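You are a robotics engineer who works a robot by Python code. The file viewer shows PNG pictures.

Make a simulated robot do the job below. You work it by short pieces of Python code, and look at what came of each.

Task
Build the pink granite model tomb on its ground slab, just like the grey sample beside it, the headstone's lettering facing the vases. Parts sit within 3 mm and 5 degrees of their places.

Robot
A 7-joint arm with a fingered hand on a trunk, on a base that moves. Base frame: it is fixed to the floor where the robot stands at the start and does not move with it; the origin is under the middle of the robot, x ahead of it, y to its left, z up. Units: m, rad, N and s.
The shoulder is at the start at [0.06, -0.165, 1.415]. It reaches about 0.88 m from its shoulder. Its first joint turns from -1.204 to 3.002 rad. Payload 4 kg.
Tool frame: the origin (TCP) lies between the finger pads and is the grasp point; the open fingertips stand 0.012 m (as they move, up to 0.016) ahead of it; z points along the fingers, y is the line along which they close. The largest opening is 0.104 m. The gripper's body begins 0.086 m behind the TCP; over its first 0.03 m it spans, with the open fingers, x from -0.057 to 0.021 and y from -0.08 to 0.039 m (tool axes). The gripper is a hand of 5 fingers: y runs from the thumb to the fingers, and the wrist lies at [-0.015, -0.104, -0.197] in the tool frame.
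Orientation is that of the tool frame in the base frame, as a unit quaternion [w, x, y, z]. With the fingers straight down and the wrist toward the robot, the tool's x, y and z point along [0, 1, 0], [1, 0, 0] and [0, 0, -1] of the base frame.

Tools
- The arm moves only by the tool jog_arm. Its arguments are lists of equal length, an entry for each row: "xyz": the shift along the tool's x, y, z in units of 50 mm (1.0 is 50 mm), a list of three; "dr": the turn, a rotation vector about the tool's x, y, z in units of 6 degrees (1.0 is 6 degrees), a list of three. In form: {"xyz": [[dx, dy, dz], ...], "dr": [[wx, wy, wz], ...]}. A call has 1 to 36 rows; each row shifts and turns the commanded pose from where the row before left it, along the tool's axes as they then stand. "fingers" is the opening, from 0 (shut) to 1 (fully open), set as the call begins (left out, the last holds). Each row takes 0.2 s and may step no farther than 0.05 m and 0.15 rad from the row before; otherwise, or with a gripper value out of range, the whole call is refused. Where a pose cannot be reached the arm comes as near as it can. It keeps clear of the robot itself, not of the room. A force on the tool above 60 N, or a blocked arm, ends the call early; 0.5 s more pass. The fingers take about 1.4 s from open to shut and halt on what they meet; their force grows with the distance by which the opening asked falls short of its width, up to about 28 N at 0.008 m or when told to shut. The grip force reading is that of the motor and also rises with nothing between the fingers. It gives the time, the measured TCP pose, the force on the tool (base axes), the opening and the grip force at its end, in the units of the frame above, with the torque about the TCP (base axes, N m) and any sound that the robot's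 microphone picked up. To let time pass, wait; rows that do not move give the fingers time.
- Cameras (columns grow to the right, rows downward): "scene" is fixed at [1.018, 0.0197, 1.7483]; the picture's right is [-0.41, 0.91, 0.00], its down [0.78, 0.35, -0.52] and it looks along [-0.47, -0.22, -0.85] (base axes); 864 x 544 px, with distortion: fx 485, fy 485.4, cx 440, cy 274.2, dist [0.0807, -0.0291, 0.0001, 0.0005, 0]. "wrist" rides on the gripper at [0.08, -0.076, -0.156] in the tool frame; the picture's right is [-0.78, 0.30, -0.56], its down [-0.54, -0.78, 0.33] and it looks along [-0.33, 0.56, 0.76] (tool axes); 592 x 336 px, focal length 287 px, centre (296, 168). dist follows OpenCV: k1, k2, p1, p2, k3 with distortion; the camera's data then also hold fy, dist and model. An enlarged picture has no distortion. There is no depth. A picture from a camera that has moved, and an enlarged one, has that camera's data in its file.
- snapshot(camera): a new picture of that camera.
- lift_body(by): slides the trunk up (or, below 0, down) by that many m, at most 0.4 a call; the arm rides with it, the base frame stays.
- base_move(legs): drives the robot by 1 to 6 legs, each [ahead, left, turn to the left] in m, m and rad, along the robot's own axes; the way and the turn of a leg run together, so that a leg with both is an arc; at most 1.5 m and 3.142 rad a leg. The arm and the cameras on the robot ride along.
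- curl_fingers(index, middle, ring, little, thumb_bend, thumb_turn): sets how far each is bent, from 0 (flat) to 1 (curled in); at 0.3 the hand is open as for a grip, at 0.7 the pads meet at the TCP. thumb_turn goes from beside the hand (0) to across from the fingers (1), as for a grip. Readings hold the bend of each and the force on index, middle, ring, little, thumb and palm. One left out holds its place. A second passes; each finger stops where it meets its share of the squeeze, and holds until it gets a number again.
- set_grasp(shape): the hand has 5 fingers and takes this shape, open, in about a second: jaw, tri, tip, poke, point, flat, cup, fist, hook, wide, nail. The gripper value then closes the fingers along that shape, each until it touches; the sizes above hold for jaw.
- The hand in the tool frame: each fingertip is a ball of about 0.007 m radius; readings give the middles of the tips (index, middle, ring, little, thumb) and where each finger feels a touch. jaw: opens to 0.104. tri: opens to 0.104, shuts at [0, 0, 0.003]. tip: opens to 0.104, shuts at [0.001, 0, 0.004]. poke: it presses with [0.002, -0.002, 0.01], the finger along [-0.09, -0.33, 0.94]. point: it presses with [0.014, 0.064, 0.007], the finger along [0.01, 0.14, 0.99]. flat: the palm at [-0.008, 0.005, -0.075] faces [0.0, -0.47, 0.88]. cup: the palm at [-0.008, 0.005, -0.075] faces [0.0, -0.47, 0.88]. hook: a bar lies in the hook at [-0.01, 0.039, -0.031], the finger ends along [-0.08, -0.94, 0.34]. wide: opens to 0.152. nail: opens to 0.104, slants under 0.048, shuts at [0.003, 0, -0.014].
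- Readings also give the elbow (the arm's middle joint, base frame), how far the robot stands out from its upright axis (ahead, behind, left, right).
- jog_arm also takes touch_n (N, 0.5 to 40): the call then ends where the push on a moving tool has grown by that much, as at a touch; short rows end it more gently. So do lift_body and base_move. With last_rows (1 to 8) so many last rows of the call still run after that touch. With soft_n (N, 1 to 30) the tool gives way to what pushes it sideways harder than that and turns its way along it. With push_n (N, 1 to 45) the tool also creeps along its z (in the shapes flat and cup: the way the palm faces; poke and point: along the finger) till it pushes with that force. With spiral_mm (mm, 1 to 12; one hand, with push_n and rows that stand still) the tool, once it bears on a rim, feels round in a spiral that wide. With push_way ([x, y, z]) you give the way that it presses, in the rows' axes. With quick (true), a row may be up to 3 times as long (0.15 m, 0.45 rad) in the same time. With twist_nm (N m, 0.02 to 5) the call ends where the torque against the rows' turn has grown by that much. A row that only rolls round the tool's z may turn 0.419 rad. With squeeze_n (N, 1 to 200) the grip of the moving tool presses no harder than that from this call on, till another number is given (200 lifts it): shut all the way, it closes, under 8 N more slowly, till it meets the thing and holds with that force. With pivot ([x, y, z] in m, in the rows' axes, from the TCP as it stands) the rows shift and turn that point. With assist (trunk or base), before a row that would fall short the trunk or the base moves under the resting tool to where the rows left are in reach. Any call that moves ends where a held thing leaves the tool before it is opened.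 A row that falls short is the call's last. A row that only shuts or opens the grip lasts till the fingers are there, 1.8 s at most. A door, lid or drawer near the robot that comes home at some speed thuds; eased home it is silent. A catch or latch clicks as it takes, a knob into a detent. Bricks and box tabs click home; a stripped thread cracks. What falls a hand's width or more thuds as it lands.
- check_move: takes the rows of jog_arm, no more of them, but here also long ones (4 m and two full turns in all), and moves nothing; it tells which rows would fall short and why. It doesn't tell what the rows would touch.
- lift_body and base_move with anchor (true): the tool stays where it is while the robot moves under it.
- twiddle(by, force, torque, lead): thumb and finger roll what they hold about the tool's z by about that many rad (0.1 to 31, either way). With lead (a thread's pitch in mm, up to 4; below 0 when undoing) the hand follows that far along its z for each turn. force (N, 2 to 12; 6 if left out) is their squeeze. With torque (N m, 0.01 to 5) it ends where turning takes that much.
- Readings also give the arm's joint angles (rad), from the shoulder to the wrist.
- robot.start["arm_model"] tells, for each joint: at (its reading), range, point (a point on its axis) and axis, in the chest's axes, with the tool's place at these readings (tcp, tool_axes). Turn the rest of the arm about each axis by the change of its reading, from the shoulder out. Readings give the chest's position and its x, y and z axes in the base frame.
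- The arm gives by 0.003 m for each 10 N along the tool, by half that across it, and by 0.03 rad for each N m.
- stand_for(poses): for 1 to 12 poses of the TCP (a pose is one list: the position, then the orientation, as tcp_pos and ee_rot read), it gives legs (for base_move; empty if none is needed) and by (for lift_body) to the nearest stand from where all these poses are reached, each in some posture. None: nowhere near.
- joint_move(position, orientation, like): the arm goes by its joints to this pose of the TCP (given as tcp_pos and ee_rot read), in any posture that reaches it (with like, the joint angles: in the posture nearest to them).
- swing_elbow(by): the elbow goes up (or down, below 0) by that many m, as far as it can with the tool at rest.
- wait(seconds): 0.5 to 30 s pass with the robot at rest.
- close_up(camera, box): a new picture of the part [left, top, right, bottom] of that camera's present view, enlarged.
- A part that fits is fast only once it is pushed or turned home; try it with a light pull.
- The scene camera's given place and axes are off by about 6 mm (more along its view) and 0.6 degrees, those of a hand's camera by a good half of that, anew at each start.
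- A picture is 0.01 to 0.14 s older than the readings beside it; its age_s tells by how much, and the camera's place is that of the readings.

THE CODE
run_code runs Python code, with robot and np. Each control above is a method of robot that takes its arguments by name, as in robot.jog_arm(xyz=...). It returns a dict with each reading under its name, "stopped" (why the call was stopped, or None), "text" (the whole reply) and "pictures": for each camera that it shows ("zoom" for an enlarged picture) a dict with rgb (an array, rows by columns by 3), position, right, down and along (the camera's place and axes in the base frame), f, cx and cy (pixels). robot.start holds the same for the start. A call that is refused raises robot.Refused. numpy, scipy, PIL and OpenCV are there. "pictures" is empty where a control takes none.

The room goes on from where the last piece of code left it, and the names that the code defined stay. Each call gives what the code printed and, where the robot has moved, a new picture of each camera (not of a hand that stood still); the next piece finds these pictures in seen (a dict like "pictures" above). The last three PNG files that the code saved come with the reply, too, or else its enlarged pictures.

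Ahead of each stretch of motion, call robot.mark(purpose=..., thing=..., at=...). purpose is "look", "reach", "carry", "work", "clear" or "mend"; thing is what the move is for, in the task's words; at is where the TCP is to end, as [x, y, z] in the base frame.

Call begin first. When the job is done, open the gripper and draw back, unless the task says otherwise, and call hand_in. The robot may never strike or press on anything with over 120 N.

Request:
begin()

```text
The code runs in /workdir/runs/start0.
time_s: 0.0
tcp_pos: [0.2872, -0.4834, 1.1109]
ee_rot: [0.0, 0.707, 0.707, 0.001]
contact_force: [-0.7, 0.5, 0.4]
torque: [-0.01, -0.02, 0.02]
gripper_width: 0.1035
grip_force: 0.1
shape: jaw
bend: [0.3, 0.3, 0.3, 0.3, 0.3, 0.97]
finger forces: [0.0, 0.1, 0.0, 0.0, 0.0, 0.0]
fingertips: [[0.0054, 0.058, 0.0028], [-0.0108, 0.0599, 0.004], [-0.0276, 0.0594, 0.0003], [-0.0428, 0.0574, -0.0191], [-0.0003, -0.0595, 0.0015]]
joint angles: [-0.483, 0.536, 1.035, 2.089, 1.096, -1.513, -0.401]
elbow: [-0.0595, -0.3519, 1.1578]
trunk travel left (down, up): [-0.91, 0.0]
robot x, y, heading: [0.0016, 0.0018, 0.001]
stands out: [0.363, 0.24, 0.24, 0.548]
chest position: [0.0, -0.0047, 1.4143]
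chest axes: [[1.0, 0.0, -0.0001], [0.0, 1.0, 0.0036], [0.0001, -0.0036, 1.0]]
at 0 s; pictures: scene, wrist
```

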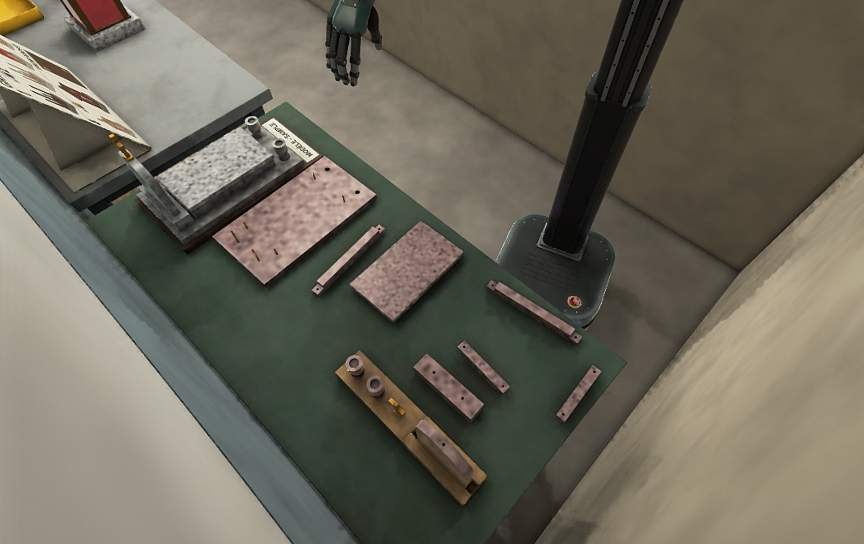

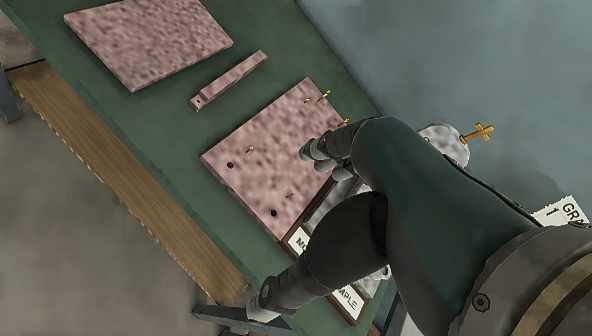

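```python
from PIL import Image
import cv2, json
print(robot.start.keys())
print(robot.start['arm_model'])
for k,v in robot.start['pictures'].items():
    print(k,{a:b for a,b in v.items() if a!='rgb'})
Z={}
def zoom(name,cam,box,save=True):
    r=robot.close_up(camera=cam,box=box)
    p=r['pictures']['zoom']; Z[name]=p
    if save: Image.fromarray(p['rgb']).save(name+'.png')
    print(name,p['rgb'].shape,{a:b for a,b in p.items() if a!='rgb'})
    return p
zoom('sample','scene',[95,100,335,260])
zoom('slab','scene',[200,140,400,300])
zoom('tray','scene',[320,330,520,510])
```

```text
dict_keys(['stopped', 'text', 'time_s', 'tcp_pos', 'ee_rot', 'contact_force', 'torque', 'gripper_width', 'grip_force', 'shape', 'bend', 'finger forces', 'fingertips', 'joint angles', 'elbow', 'trunk travel left (down, up)', 'robot x, y, heading', 'stands out', 'chest position', 'chest axes', 'pictures', 'arm_model'])
{'at': [-0.48276, 0.53634, 1.03498, 2.08829, 1.09589, -1.51407, -0.4023], 'range': [[-1.15192, 2.96706], [-0.40143, 2.56563], [-2.56563, 2.56563], [0.03491, 2.51327], [-2.86234, 2.86234], [-2.00713, 2.00713], [-3.00197, 3.00197]], 'point': [[0.0599, -0.0898, 0.0002], [0.0599, -0.1598, 0.0005], [0.0192, -0.2122, -0.077], [-0.0627, -0.3493, -0.2546], [0.0155, -0.4052, -0.2141], [0.1826, -0.4896, -0.103], [0.2157, -0.4899, -0.1469]], 'axis': [[0.0, -1.0, 0.0036], [-0.8857, 0.0017, 0.4642], [-0.399, -0.5137, -0.7595], [-0.6404, -0.4366, 0.6318], [0.7677, -0.3877, 0.5103], [-0.3126, -0.9216, -0.23], [0.602, -0.005, -0.7984]], 'slides': [False, False, False, False, False, False, False], 'tcp': [0.2871, -0.4758, -0.3003], 'tool_axes': [[0.0, 1.0, -0.0062], [1.0, 0.0, 0.0003], [0.0003, -0.0062, -1.0]]}
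scene {'position': array([1.018 , 0.0197, 1.7483]), 'right': array([-0.415 ,  0.9098,  0.    ]), 'down': array([ 0.7761,  0.354 , -0.5218]), 'along': array([-0.4748, -0.2166, -0.8531]), 'f': 485.0, 'cx': 440.0, 'cy': 274.2, 'fy': 485.4, 'dist': array([ 0.0807, -0.0291,  0.0001,  0.0005,  0.    ]), 'model': 'radial', 'age_s': 0.111}
wrist {'position': array([ 0.2116, -0.4034,  1.2687]), 'right': array([ 0.2956, -0.7764,  0.5566]), 'down': array([-0.7772, -0.5343, -0.3325]), 'along': array([ 0.5556, -0.3343, -0.7613]), 'f': 287.2, 'cx': 296.0, 'cy': 168.0, 'age_s': 0.021}
sample (544, 864, 3) {'position': array([1.018 , 0.0197, 1.7483]), 'right': array([-0.415 ,  0.9098,  0.    ]), 'down': array([ 0.7761,  0.354 , -0.5218]), 'along': array([-0.4748, -0.2166, -0.8531]), 'f': 1668.9, 'cx': 1186.2, 'cy': 591.4, 'age_s': 0.111}
slab (544, 864, 3) {'position': array([1.018 , 0.0197, 1.7483]), 'right': array([-0.415 ,  0.9098,  0.    ]), 'down': array([ 0.7761,  0.354 , -0.5218]), 'along': array([-0.4748, -0.2166, -0.8531]), 'f': 1658.9, 'cx': 903.4, 'cy': 455.7, 'age_s': 0.111}
tray (544, 864, 3) {'position': array([1.018 , 0.0197, 1.7483]), 'right': array([-0.415 ,  0.9098,  0.    ]), 'down': array([ 0.7761,  0.354 , -0.5218]), 'along': array([-0.4748, -0.2166, -0.8531]), 'f': 1497.5, 'cx': 493.1, 'cy': -171.3, 'age_s': 0.111}
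at 0 s; pictures: sample.png, slab.png, tray.png
```

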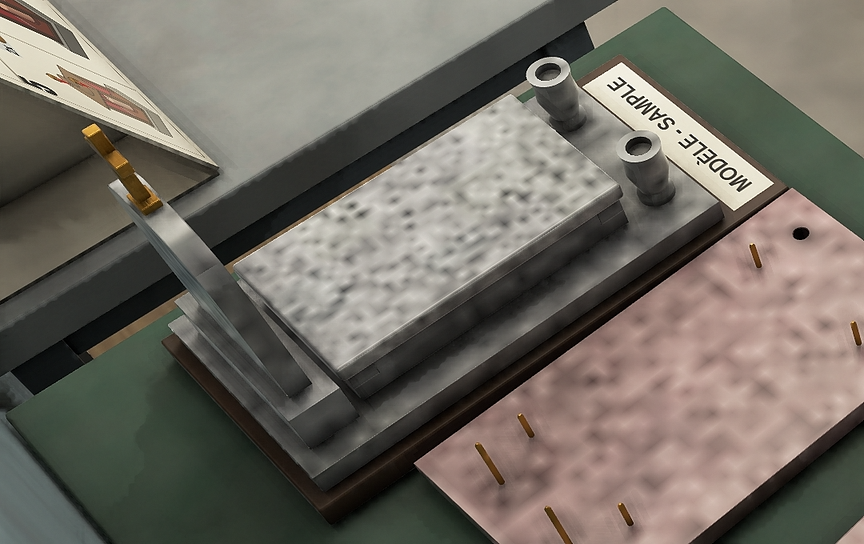

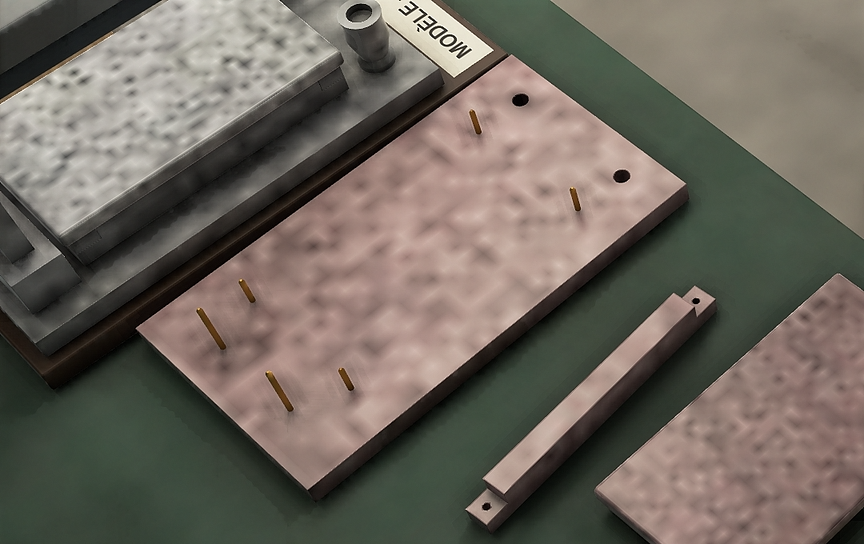

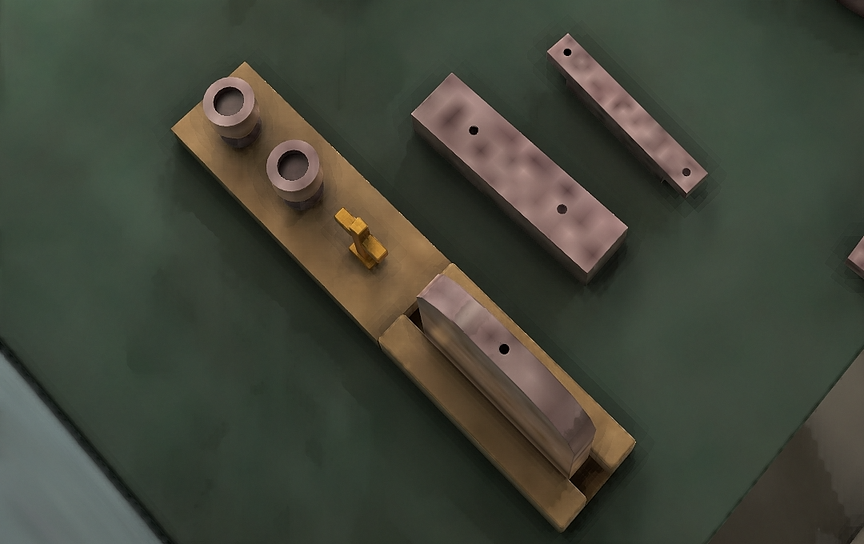

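```python
zoom('kerbs','scene',[470,265,630,435])
zoom('cover','scene',[295,205,475,330])
zoom('s_head','scene',[100,125,244,255])
```

```text
kerbs (544, 864, 3) {'position': array([1.018 , 0.0197, 1.7483]), 'right': array([-0.415 ,  0.9098,  0.    ]), 'down': array([ 0.7761,  0.354 , -0.5218]), 'along': array([-0.4748, -0.2166, -0.8531]), 'f': 1565.9, 'cx': 80.8, 'cy': 29.6, 'age_s': 0.111}
cover (544, 864, 3) {'position': array([1.018 , 0.0197, 1.7483]), 'right': array([-0.415 ,  0.9098,  0.    ]), 'down': array([ 0.7761,  0.354 , -0.5218]), 'along': array([-0.4748, -0.2166, -0.8531]), 'f': 2115.8, 'cx': 669.8, 'cy': 300.9, 'age_s': 0.111}
s_head (544, 864, 3) {'position': array([1.018 , 0.0197, 1.7483]), 'right': array([-0.415 ,  0.9098,  0.    ]), 'down': array([ 0.7761,  0.354 , -0.5218]), 'along': array([-0.4748, -0.2166, -0.8531]), 'f': 2063.3, 'cx': 1543.7, 'cy': 623.2, 'age_s': 0.111}
at 0 s; pictures: kerbs.png, cover.png, s_head.png
```

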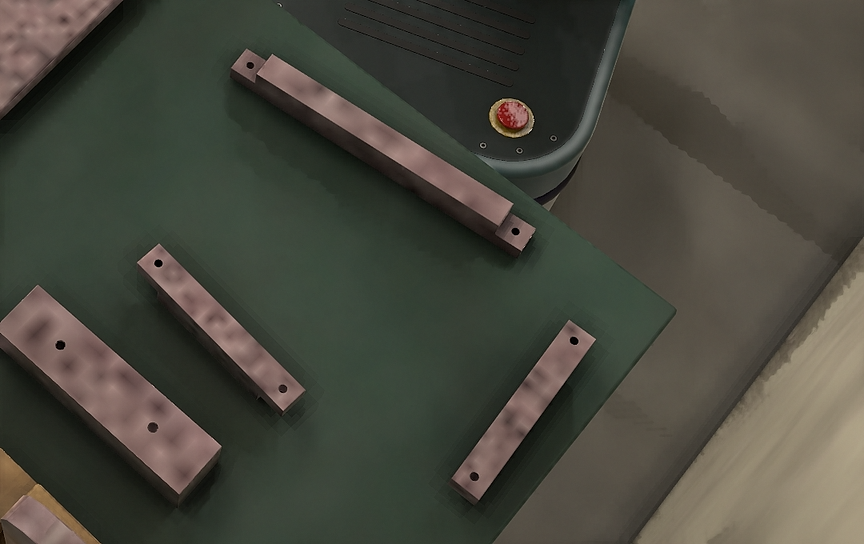

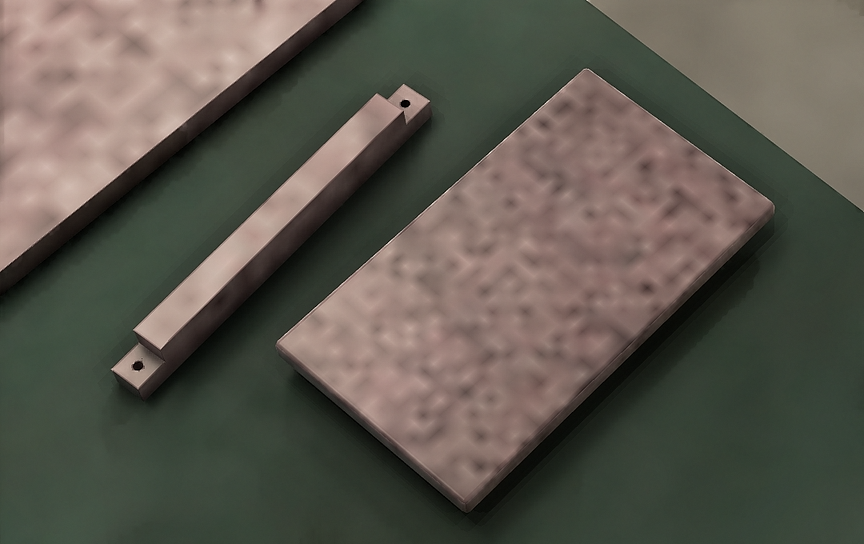

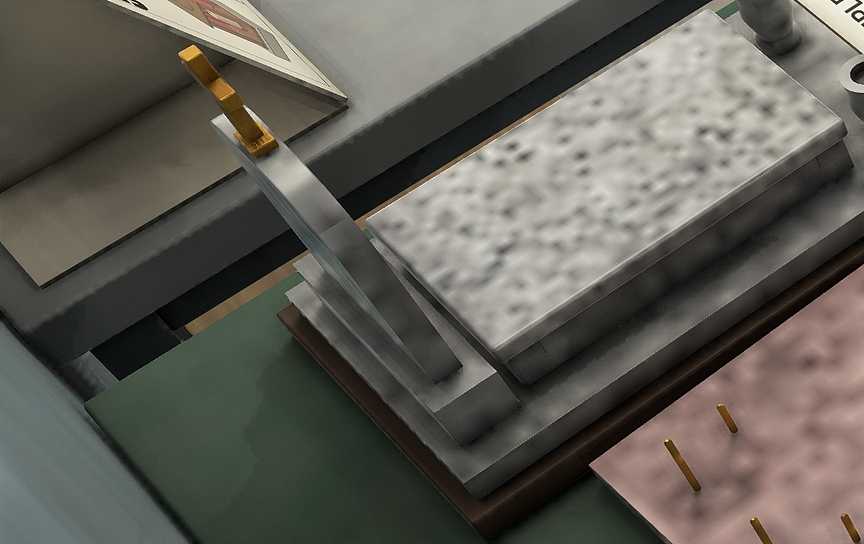

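```python
zoom('w_slab','wrist',[180,60,400,260])
zoom('w_head','wrist',[390,90,540,190])
zoom('w_kerb','wrist',[50,0,290,130])
```

```text
w_slab (336, 592, 3) {'position': array([ 0.2116, -0.4034,  1.2687]), 'right': array([ 0.2956, -0.7764,  0.5566]), 'down': array([-0.7772, -0.5343, -0.3325]), 'along': array([ 0.5556, -0.3343, -0.7613]), 'f': 482.6, 'cx': 306.1, 'cy': 181.4, 'age_s': 0.021}
w_head (336, 592, 3) {'position': array([ 0.2116, -0.4034,  1.2687]), 'right': array([ 0.2956, -0.7764,  0.5566]), 'down': array([-0.7772, -0.5343, -0.3325]), 'along': array([ 0.5556, -0.3343, -0.7613]), 'f': 965.1, 'cx': -271.8, 'cy': 262.1, 'age_s': 0.021}
w_kerb (336, 592, 3) {'position': array([ 0.2116, -0.4034,  1.2687]), 'right': array([ 0.2956, -0.7764,  0.5566]), 'down': array([-0.7772, -0.5343, -0.3325]), 'along': array([ 0.5556, -0.3343, -0.7613]), 'f': 708.5, 'cx': 606.8, 'cy': 414.4, 'age_s': 0.021}
at 0 s; pictures: w_slab.png, w_head.png, w_kerb.png
```

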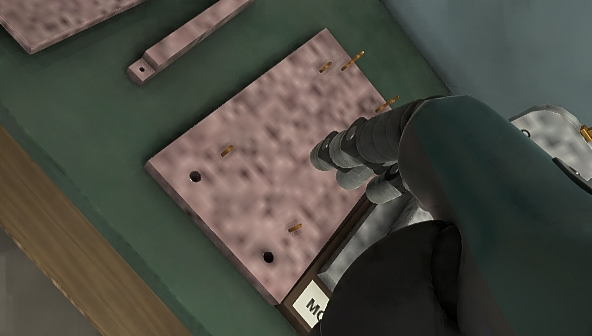

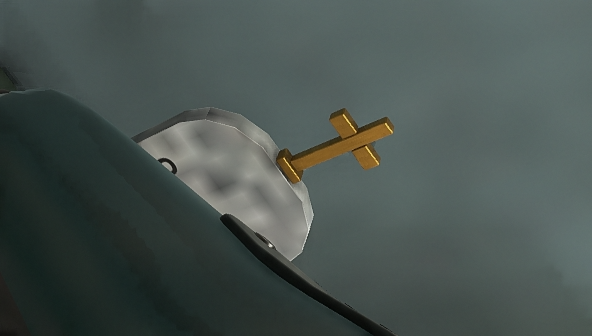

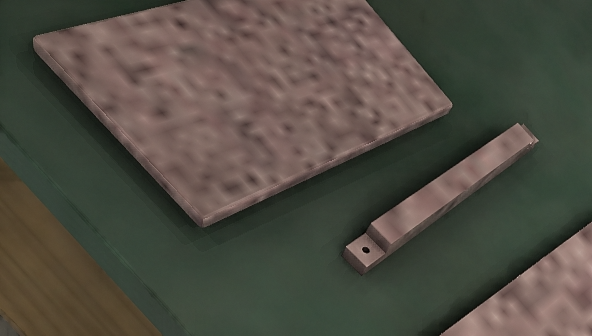

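```python
from scipy.spatial.transform import Rotation as Rot
from scipy import ndimage as ndi
from scipy.optimize import least_squares
np.set_printoptions(precision=4,suppress=True,linewidth=160)
def camR(p): 
    M=np.stack([p['right'],p['down'],p['along']],1).astype(float)
    u,s,vt=np.linalg.svd(M); return u@vt
def ray(p,u,v):
    if 'dist' in p and p.get('dist') is not None:
        K=np.array([[p['f'],0,p['cx']],[0,p.get('fy',p['f']),p['cy']],[0,0,1]])
        x,y=cv2.undistortPoints(np.array([[[u,v]]],float),K,np.array(p['dist'],float))[0,0]
    else: x,y=(u-p['cx'])/p['f'],(v-p['cy'])/p.get('fy',p['f'])
    d=camR(p)@np.array([x,y,1.]); return np.array(p['position'],float),d/np.linalg.norm(d)
def hit(p,u,v,z):
    o,d=ray(p,u,v); return o+d*(z-o[2])/d[2]
def proj(p,X):
    X=np.atleast_2d(X); c=(X-p['position'])@camR(p)
    x,y=c[:,0]/c[:,2],c[:,1]/c[:,2]
    if 'dist' in p and p.get('dist') is not None:
        k1,k2,p1,p2,k3=p['dist']; r2=x*x+y*y; g=1+k1*r2+k2*r2**2+k3*r2**3
        x,y=x*g+2*p1*x*y+p2*(r2+2*x*x), y*g+p1*(r2+2*y*y)+2*p2*x*y
    return np.stack([p['cx']+p['f']*x,p['cy']+p.get('fy',p['f'])*y],1)
def tri(obs):
    A=np.zeros((3,3));b=np.zeros(3);rs=[]
    for p,u,v in obs:
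        o,d=ray(p,u,v);M=np.eye(3)-np.outer(d,d);A+=M;b+=M@o;rs.append((o,M))
    X=np.linalg.solve(A,b); return X,[round(np.linalg.norm(M@(X-o))*1000,2) for o,M in rs]
s=Z['slab'];w=Z['w_slab'];c=Z['cover'];wk=Z['w_kerb']
for n,o in dict(hL=[(s,621.5,176),(w,195,176.5)],hR=[(s,520.5,99.5),(w,268.5,257.5)],
  cFL=[(s,686,185),(w,146,163)],cBL=[(s,309,491),(w,326,28)],
  pinFL=[(s,578,210),(w,223,154)],pinFR=[(s,478,133),(w,290,231)],
  pinFLt=[(s,573,188),(w,233,147)],
  kh=[(c,405.5,103.5),(wk,366,250)],cov1=[(c,586,69),(wk,203,219)],cov2=[(c,774,206),(wk,34,39)],cov3=[(c,277,345),(wk,451,103)]).items():
    print(n,*tri(o))
```

```text
hL [ 0.4202 -0.4645  0.8934] [np.float64(2.56), np.float64(2.56)]
hR [ 0.39   -0.559   0.8955] [np.float64(0.26), np.float64(0.26)]
cFL [ 0.4075 -0.4232  0.8905] [np.float64(3.22), np.float64(3.22)]
cBL [ 0.7076 -0.5204  0.8817] [np.float64(3.1), np.float64(3.1)]
pinFL [ 0.4569 -0.4773  0.8919] [np.float64(2.73), np.float64(2.73)]
pinFR [ 0.4267 -0.5711  0.8927] [np.float64(0.14), np.float64(0.14)]
pinFLt [ 0.4556 -0.478   0.9125] [np.float64(2.85), np.float64(2.85)]
kh [ 0.4879 -0.3752  0.8855] [np.float64(5.21), np.float64(5.21)]
cov1 [ 0.4372 -0.2998  0.8933] [np.float64(7.11), np.float64(7.11)]
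cov2 [ 0.4747 -0.1828  0.889 ] [np.float64(9.84), np.float64(9.84)]
cov3 [ 0.6388 -0.3622  0.8874] [np.float64(4.95), np.float64(4.95)]
at 0 s; pictures: none, as the robot has not moved
```

```python
def mosaic(cam,box,F=None,tile=None):
    # returns virtual undistorted pinhole picture of box at 6x
    base=robot.start['pictures'][cam]
    W,H=(864,544) if cam=='scene' else (592,336)
    tw,th=W/6.,H/6.
    if F is None: F=base['f']*6
    l,t,r,b=box; tiles=[]
    nx=max(1,int(np.ceil((r-l-tw)/(tw*0.85)))+1); ny=max(1,int(np.ceil((b-t-th)/(th*0.85)))+1)
    for y in (np.linspace(t,b-th,ny) if ny>1 else [min(max(0,(t+b-th)/2),H-th)]):
        for x in (np.linspace(l,r-tw,nx) if nx>1 else [min(max(0,(l+r-tw)/2),W-tw)]):
            tiles.append(robot.close_up(camera=cam,box=[float(x),float(y),float(x+tw),float(y+th)])['pictures']['zoom'])
    x0=min((0-p['cx'])/p['f'] for p in tiles);x1=max((W-p['cx'])/p['f'] for p in tiles)
    y0=min((0-p['cy'])/p['f'] for p in tiles);y1=max((H-p['cy'])/p['f'] for p in tiles)
    cx,cy=round(-x0*F),round(-y0*F);w_,h_=int((x1-x0)*F),int((y1-y0)*F)
    acc=np.zeros((h_,w_,3),np.float32);ws=np.zeros((h_,w_),np.float32)
    wt=np.minimum.outer(np.minimum(np.arange(H)+1,H-np.arange(H)),np.minimum(np.arange(W)+1,W-np.arange(W))).astype(np.float32)**2
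    for p in tiles:
        s=F/p['f']
        # pixel index i has its middle at coordinate i+0.5
        M=np.array([[s,0,cx-0.5-s*(p['cx']-0.5)],[0,s,cy-0.5-s*(p['cy']-0.5)]])
        a=cv2.warpAffine(p['rgb'].astype(np.float32),M,(w_,h_),flags=cv2.INTER_CUBIC,borderMode=cv2.BORDER_REPLICATE)
        m=cv2.warpAffine(wt,M,(w_,h_))
        acc+=a*m[...,None];ws+=m
    q={k:tiles[0][k] for k in('position','right','down','along')}
    q.update(rgb=np.clip(acc/np.maximum(ws,1e-6)[...,None],0,255).astype(np.uint8),f=F,cx=cx,cy=cy)
    return q
import time;t0=time.time()
M0=mosaic('scene',[85,90,640,520]);print(M0['rgb'].shape,M0['cx'],M0['cy'],time.time()-t0)
def topview(p,z,xr,yr,res=0.001,name='top.png',grid=0.05):
    xs=np.arange(xr[1],xr[0],-res);ys=np.arange(yr[1],yr[0],-res)
    X,Y=np.meshgrid(xs,ys,indexing='ij')
    uv=proj(p,np.stack([X.ravel(),Y.ravel(),np.full(X.size,z)],1)).reshape(*X.shape,2).astype(np.float32)-0.5
    im=cv2.remap(p['rgb'],uv[...,0],uv[...,1],cv2.INTER_LINEAR)
    if grid:
        for x in np.arange(np.ceil(xr[0]/grid)*grid,xr[1],grid):
            i=int(round((xr[1]-x)/res));cv2.line(im,(0,i),(8,i),(255,255,0));cv2.putText(im,'%.2f'%x,(10,i+4),0,0.35,(255,255,0))
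        for y in np.arange(np.ceil(yr[0]/grid)*grid,yr[1],grid):
            i=int(round((yr[1]-y)/res));cv2.line(im,(i,0),(i,8),(255,255,0));cv2.putText(im,'%.2f'%y,(i-15,20),0,0.35,(255,255,0))
    Image.fromarray(im).save(name);return im
topview(M0,0.875,(0.25,0.98),(-0.95,0.3),0.001)
Image.fromarray(M0['rgb']).save('M0.jpg')
```

```text
(2547, 3273, 3) 2082 1095 55.59721899032593
at 0 s; pictures: top.png
```

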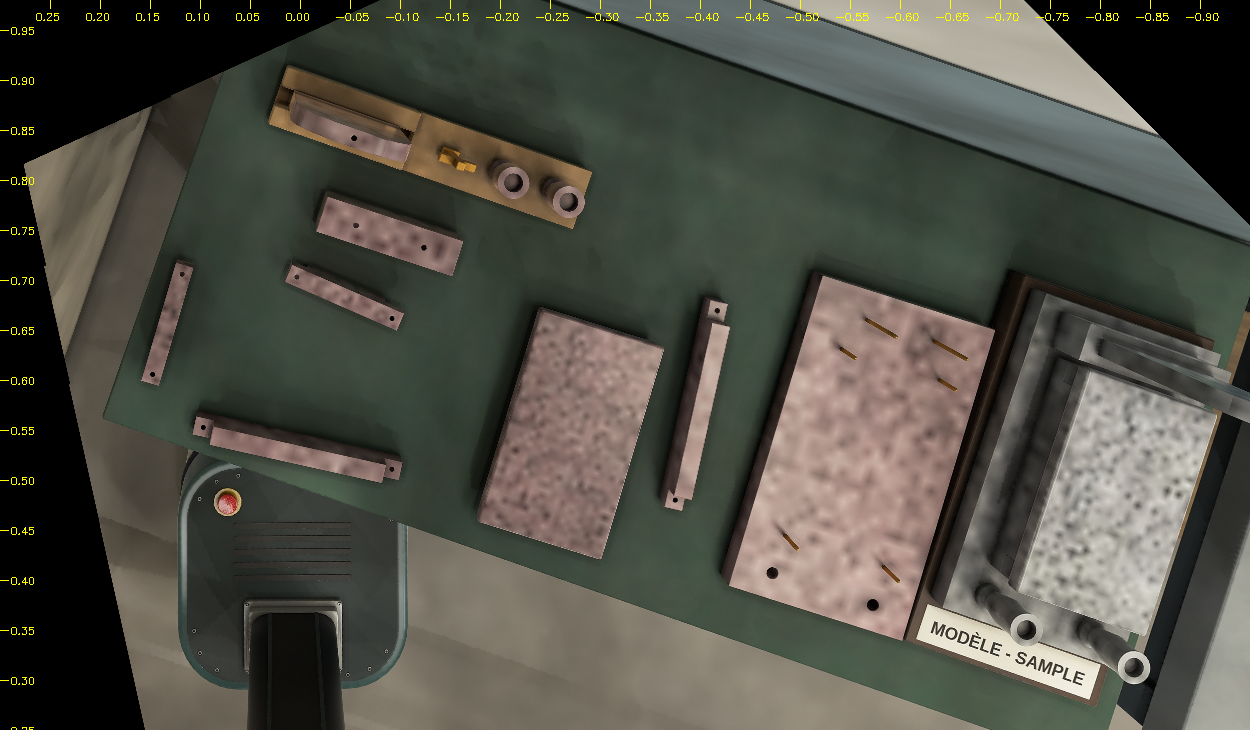

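```python
def crop(p,cu,cv,w=432,h=272,s=2,name='c.png',gain=1.0,ticks=True,pts=None,lines=None,gamma=1.0):
    l,t=int(cu-w/2),int(cv-h/2)
    M=np.array([[s,0,-s*l+(s-1)/2],[0,s,-s*t+(s-1)/2]],float)
    im=cv2.warpAffine(p['rgb'],M,(int(w*s),int(h*s)),flags=cv2.INTER_CUBIC)
    im=np.clip(255*(im.astype(float)*gain/255)**gamma,0,255).astype(np.uint8)
    if ticks:
        st=50 if w>250 else (20 if w>100 else 10)
        for u in range((l//st+1)*st,l+w,st):
            x=int((u-l)*s);cv2.line(im,(x,0),(x,6),(255,255,0));cv2.putText(im,str(u),(x-14,18),0,0.35,(255,255,0))
        for v in range((t//st+1)*st,t+h,st):
            y=int((v-t)*s);cv2.line(im,(0,y),(6,y),(255,255,0));cv2.putText(im,str(v),(8,y+4),0,0.35,(255,255,0))
    f=lambda q:(int(round(((q[0]-l)*s-0.5)*16)),int(round(((q[1]-t)*s-0.5)*16)))
    if pts is not None:
        for q in np.atleast_2d(pts): cv2.circle(im,f(q),2*16,(0,255,255),1,cv2.LINE_AA,4)
    if lines is not None:
        for a,b in lines: cv2.line(im,f(a),f(b),(0,255,0),1,cv2.LINE_AA,4)
    if name: Image.fromarray(im).save(name)
    return im
for n,X in dict(a=[0.63,-0.59,0.89],b=[0.41,-0.52,0.89],c=[0.81,-0.18,0.89]).items():
    u,v=proj(M0,X)[0];crop(M0,u,v,600,440,2,n+'.png',gamma=0.8)
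```

```text
at 0 s; pictures: a.png, b.png, c.png
```

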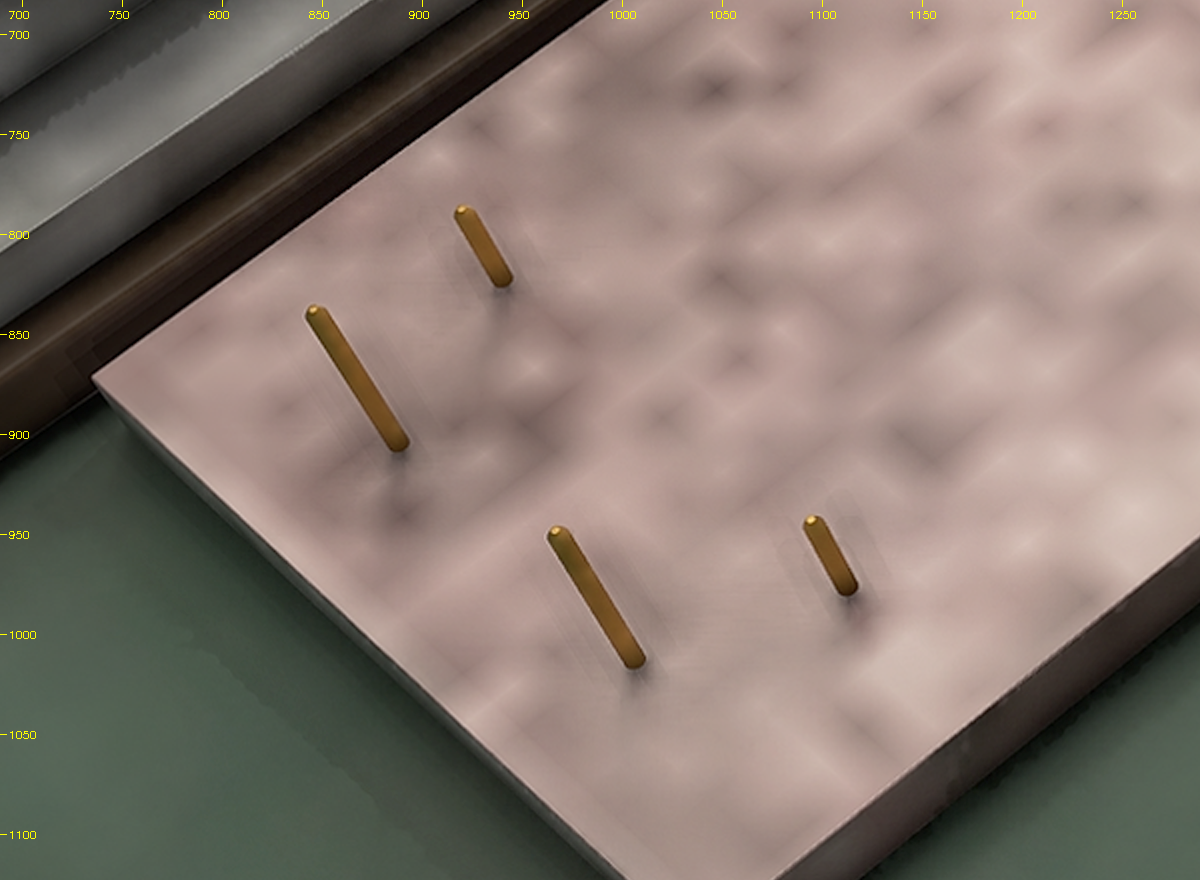

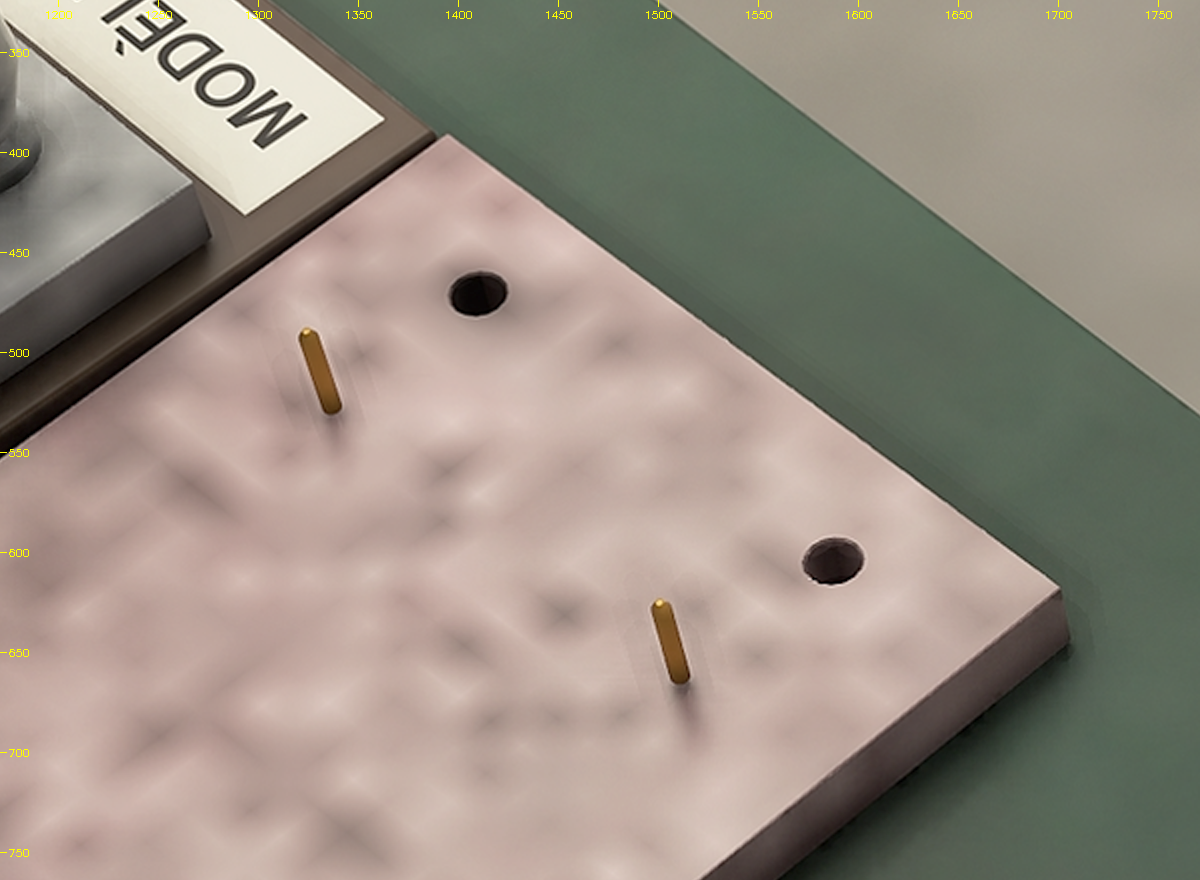

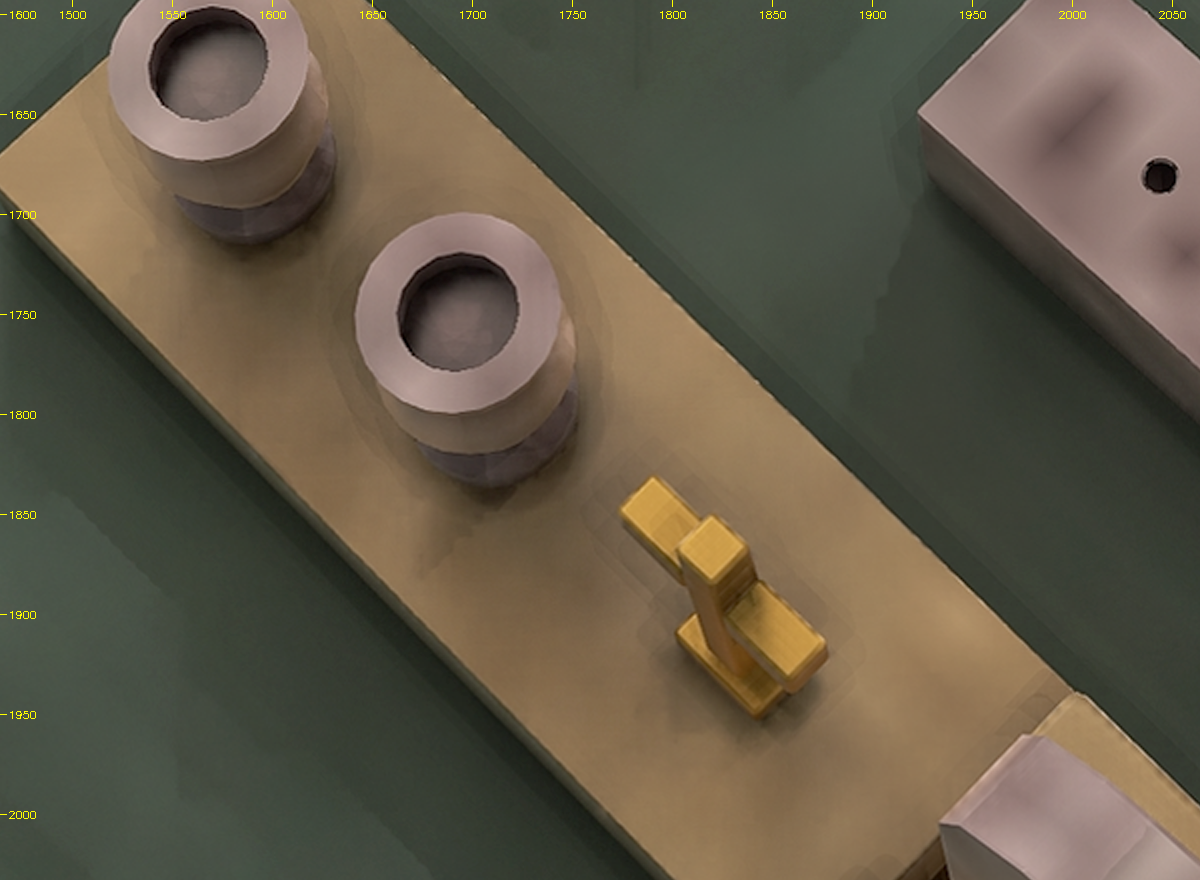

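```python
for n,X in dict(a=[0.86,-0.05,0.90],b=[0.71,-0.07,0.89],c=[0.60,0.11,0.88]).items():
    u,v=proj(M0,X)[0];crop(M0,u,v,640,600,1.8,n+'.png',gamma=0.7)
```

```text
at 0 s; pictures: a.png, b.png, c.png
```

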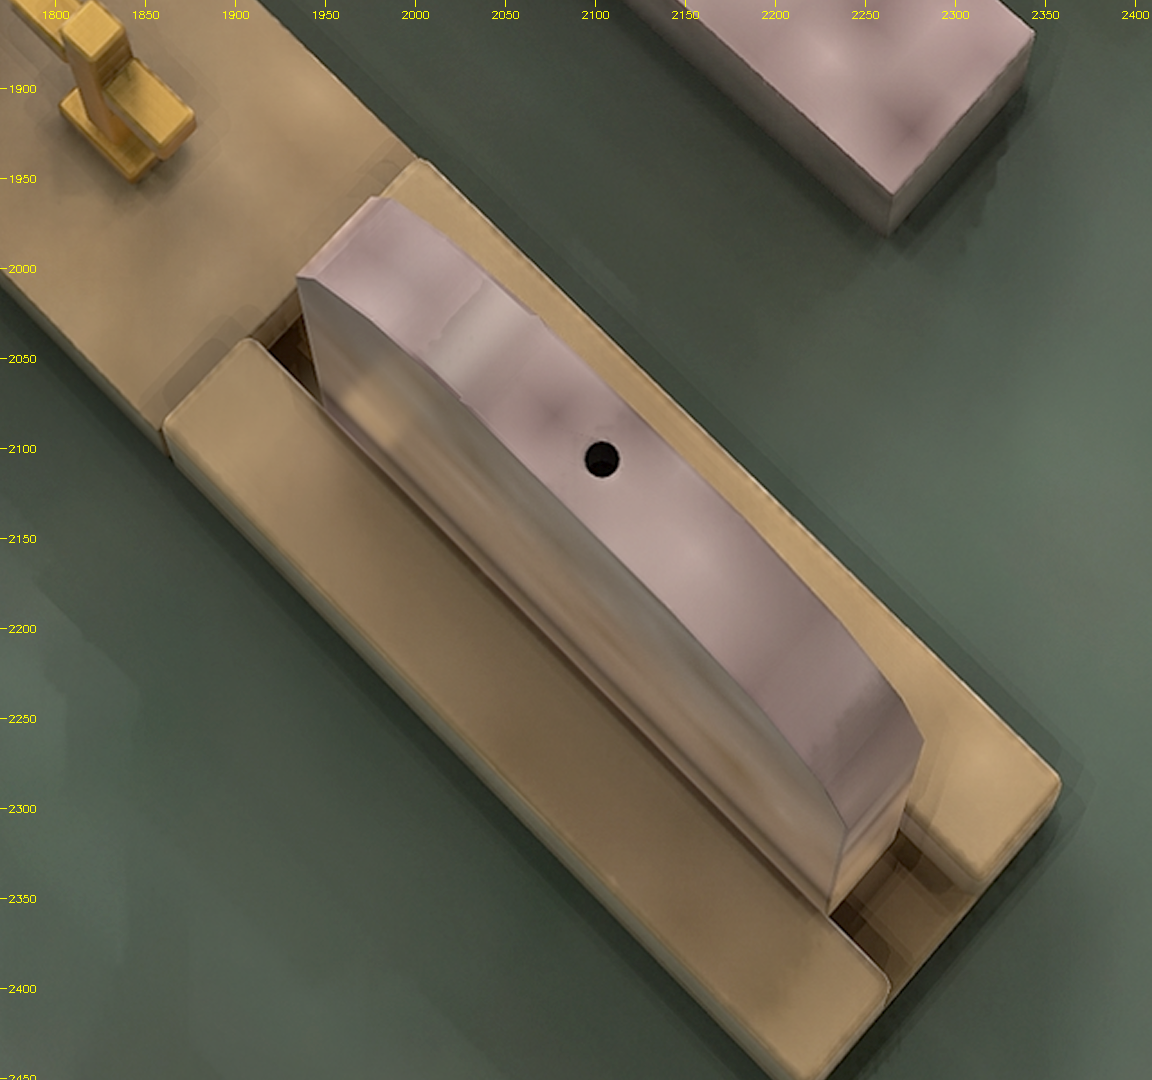

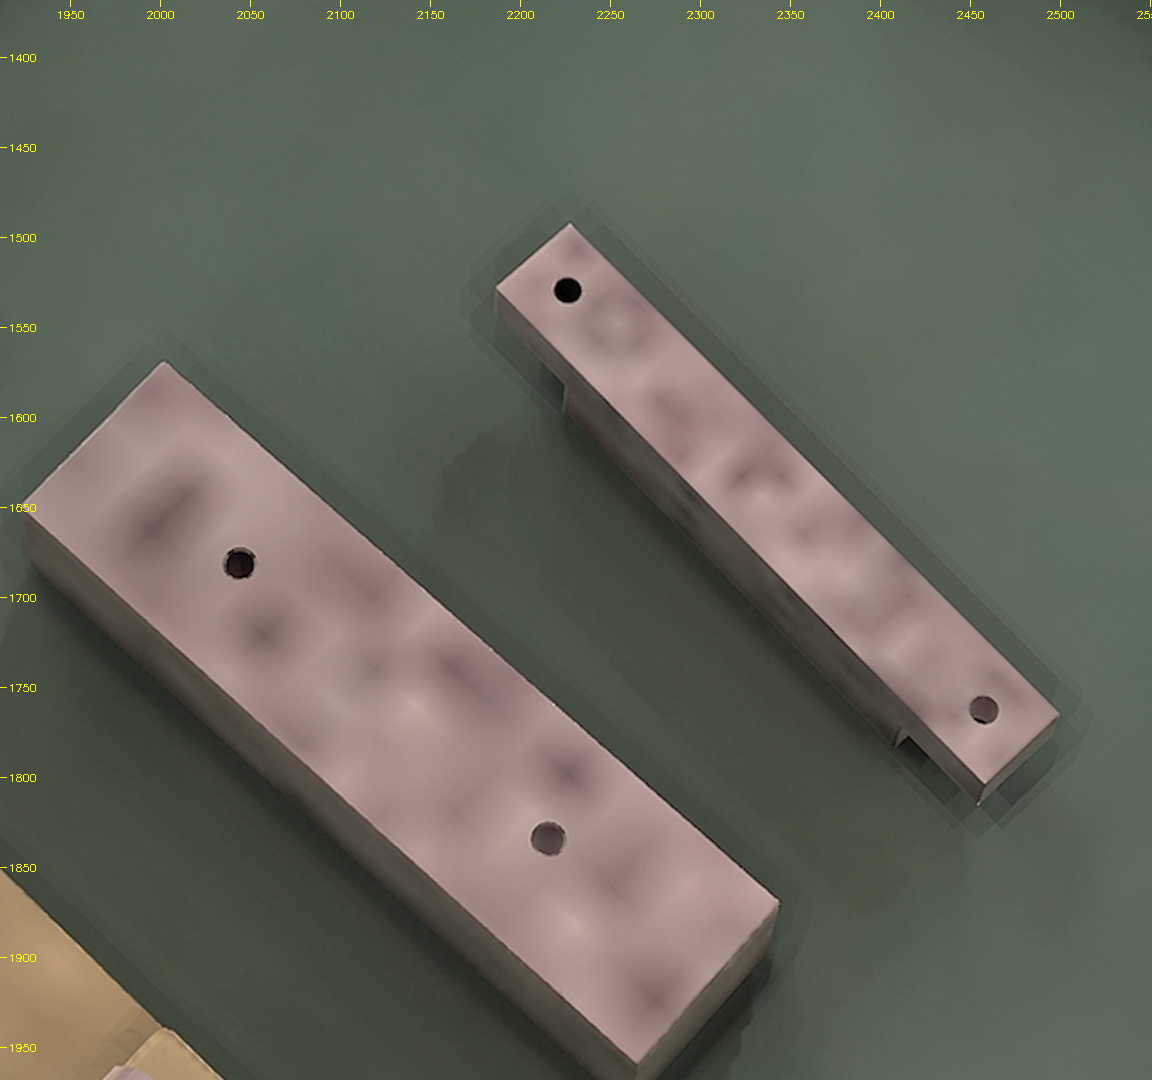

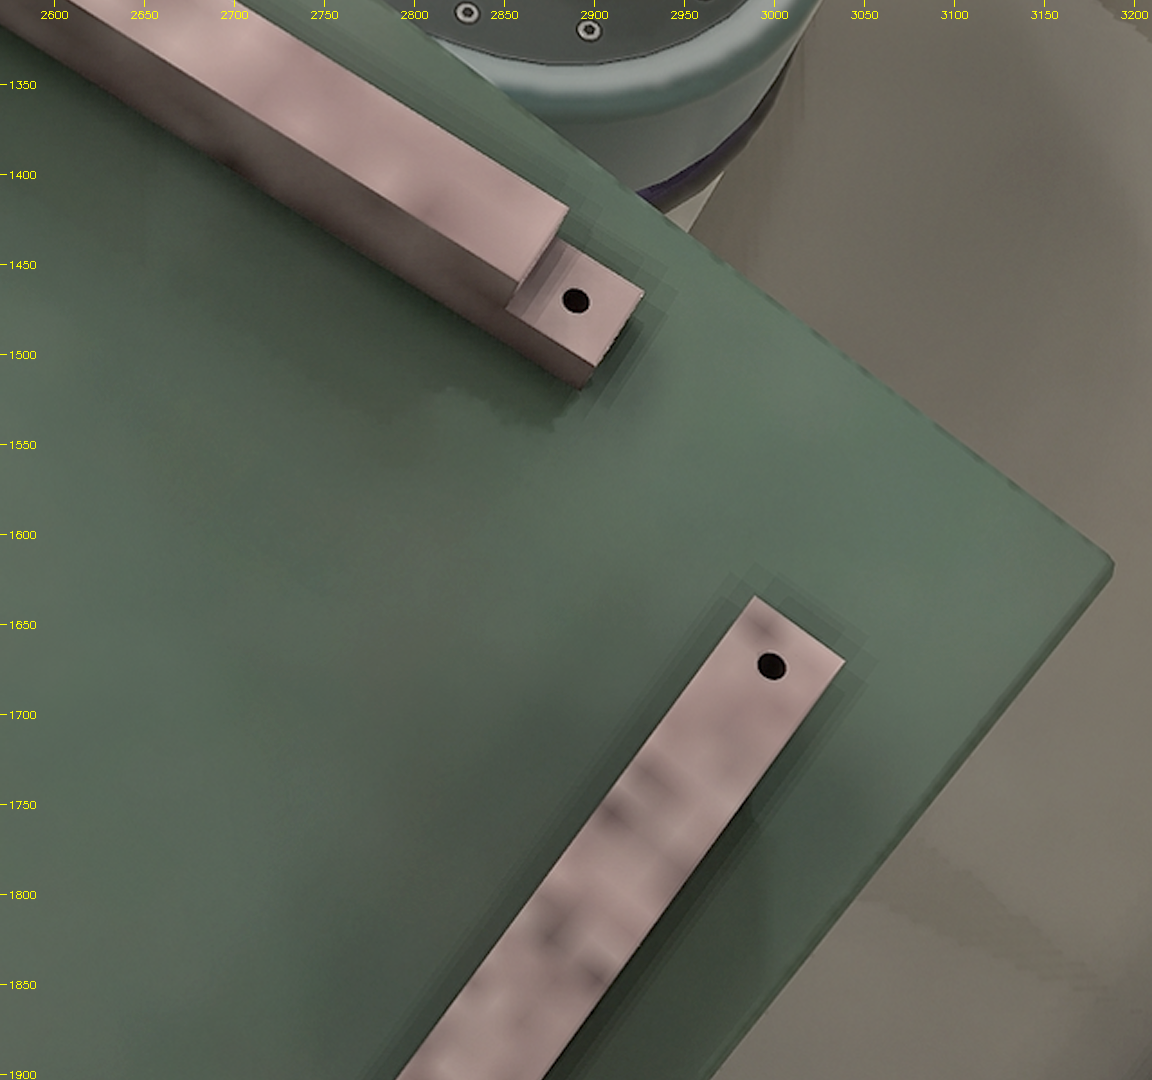

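```python
crop(M0,420,560,720,640,1.7,'a.png',gamma=0.7)
crop(M0,1020,330,600,500,2,'b.png',gamma=0.7)
u,v=proj(M0,[0.55,-0.33,0.88])[0];crop(M0,u+100,v,1100,800,1.1,'c.png',gamma=0.7);
```

```text
at 0 s; pictures: a.png, b.png, c.png
```

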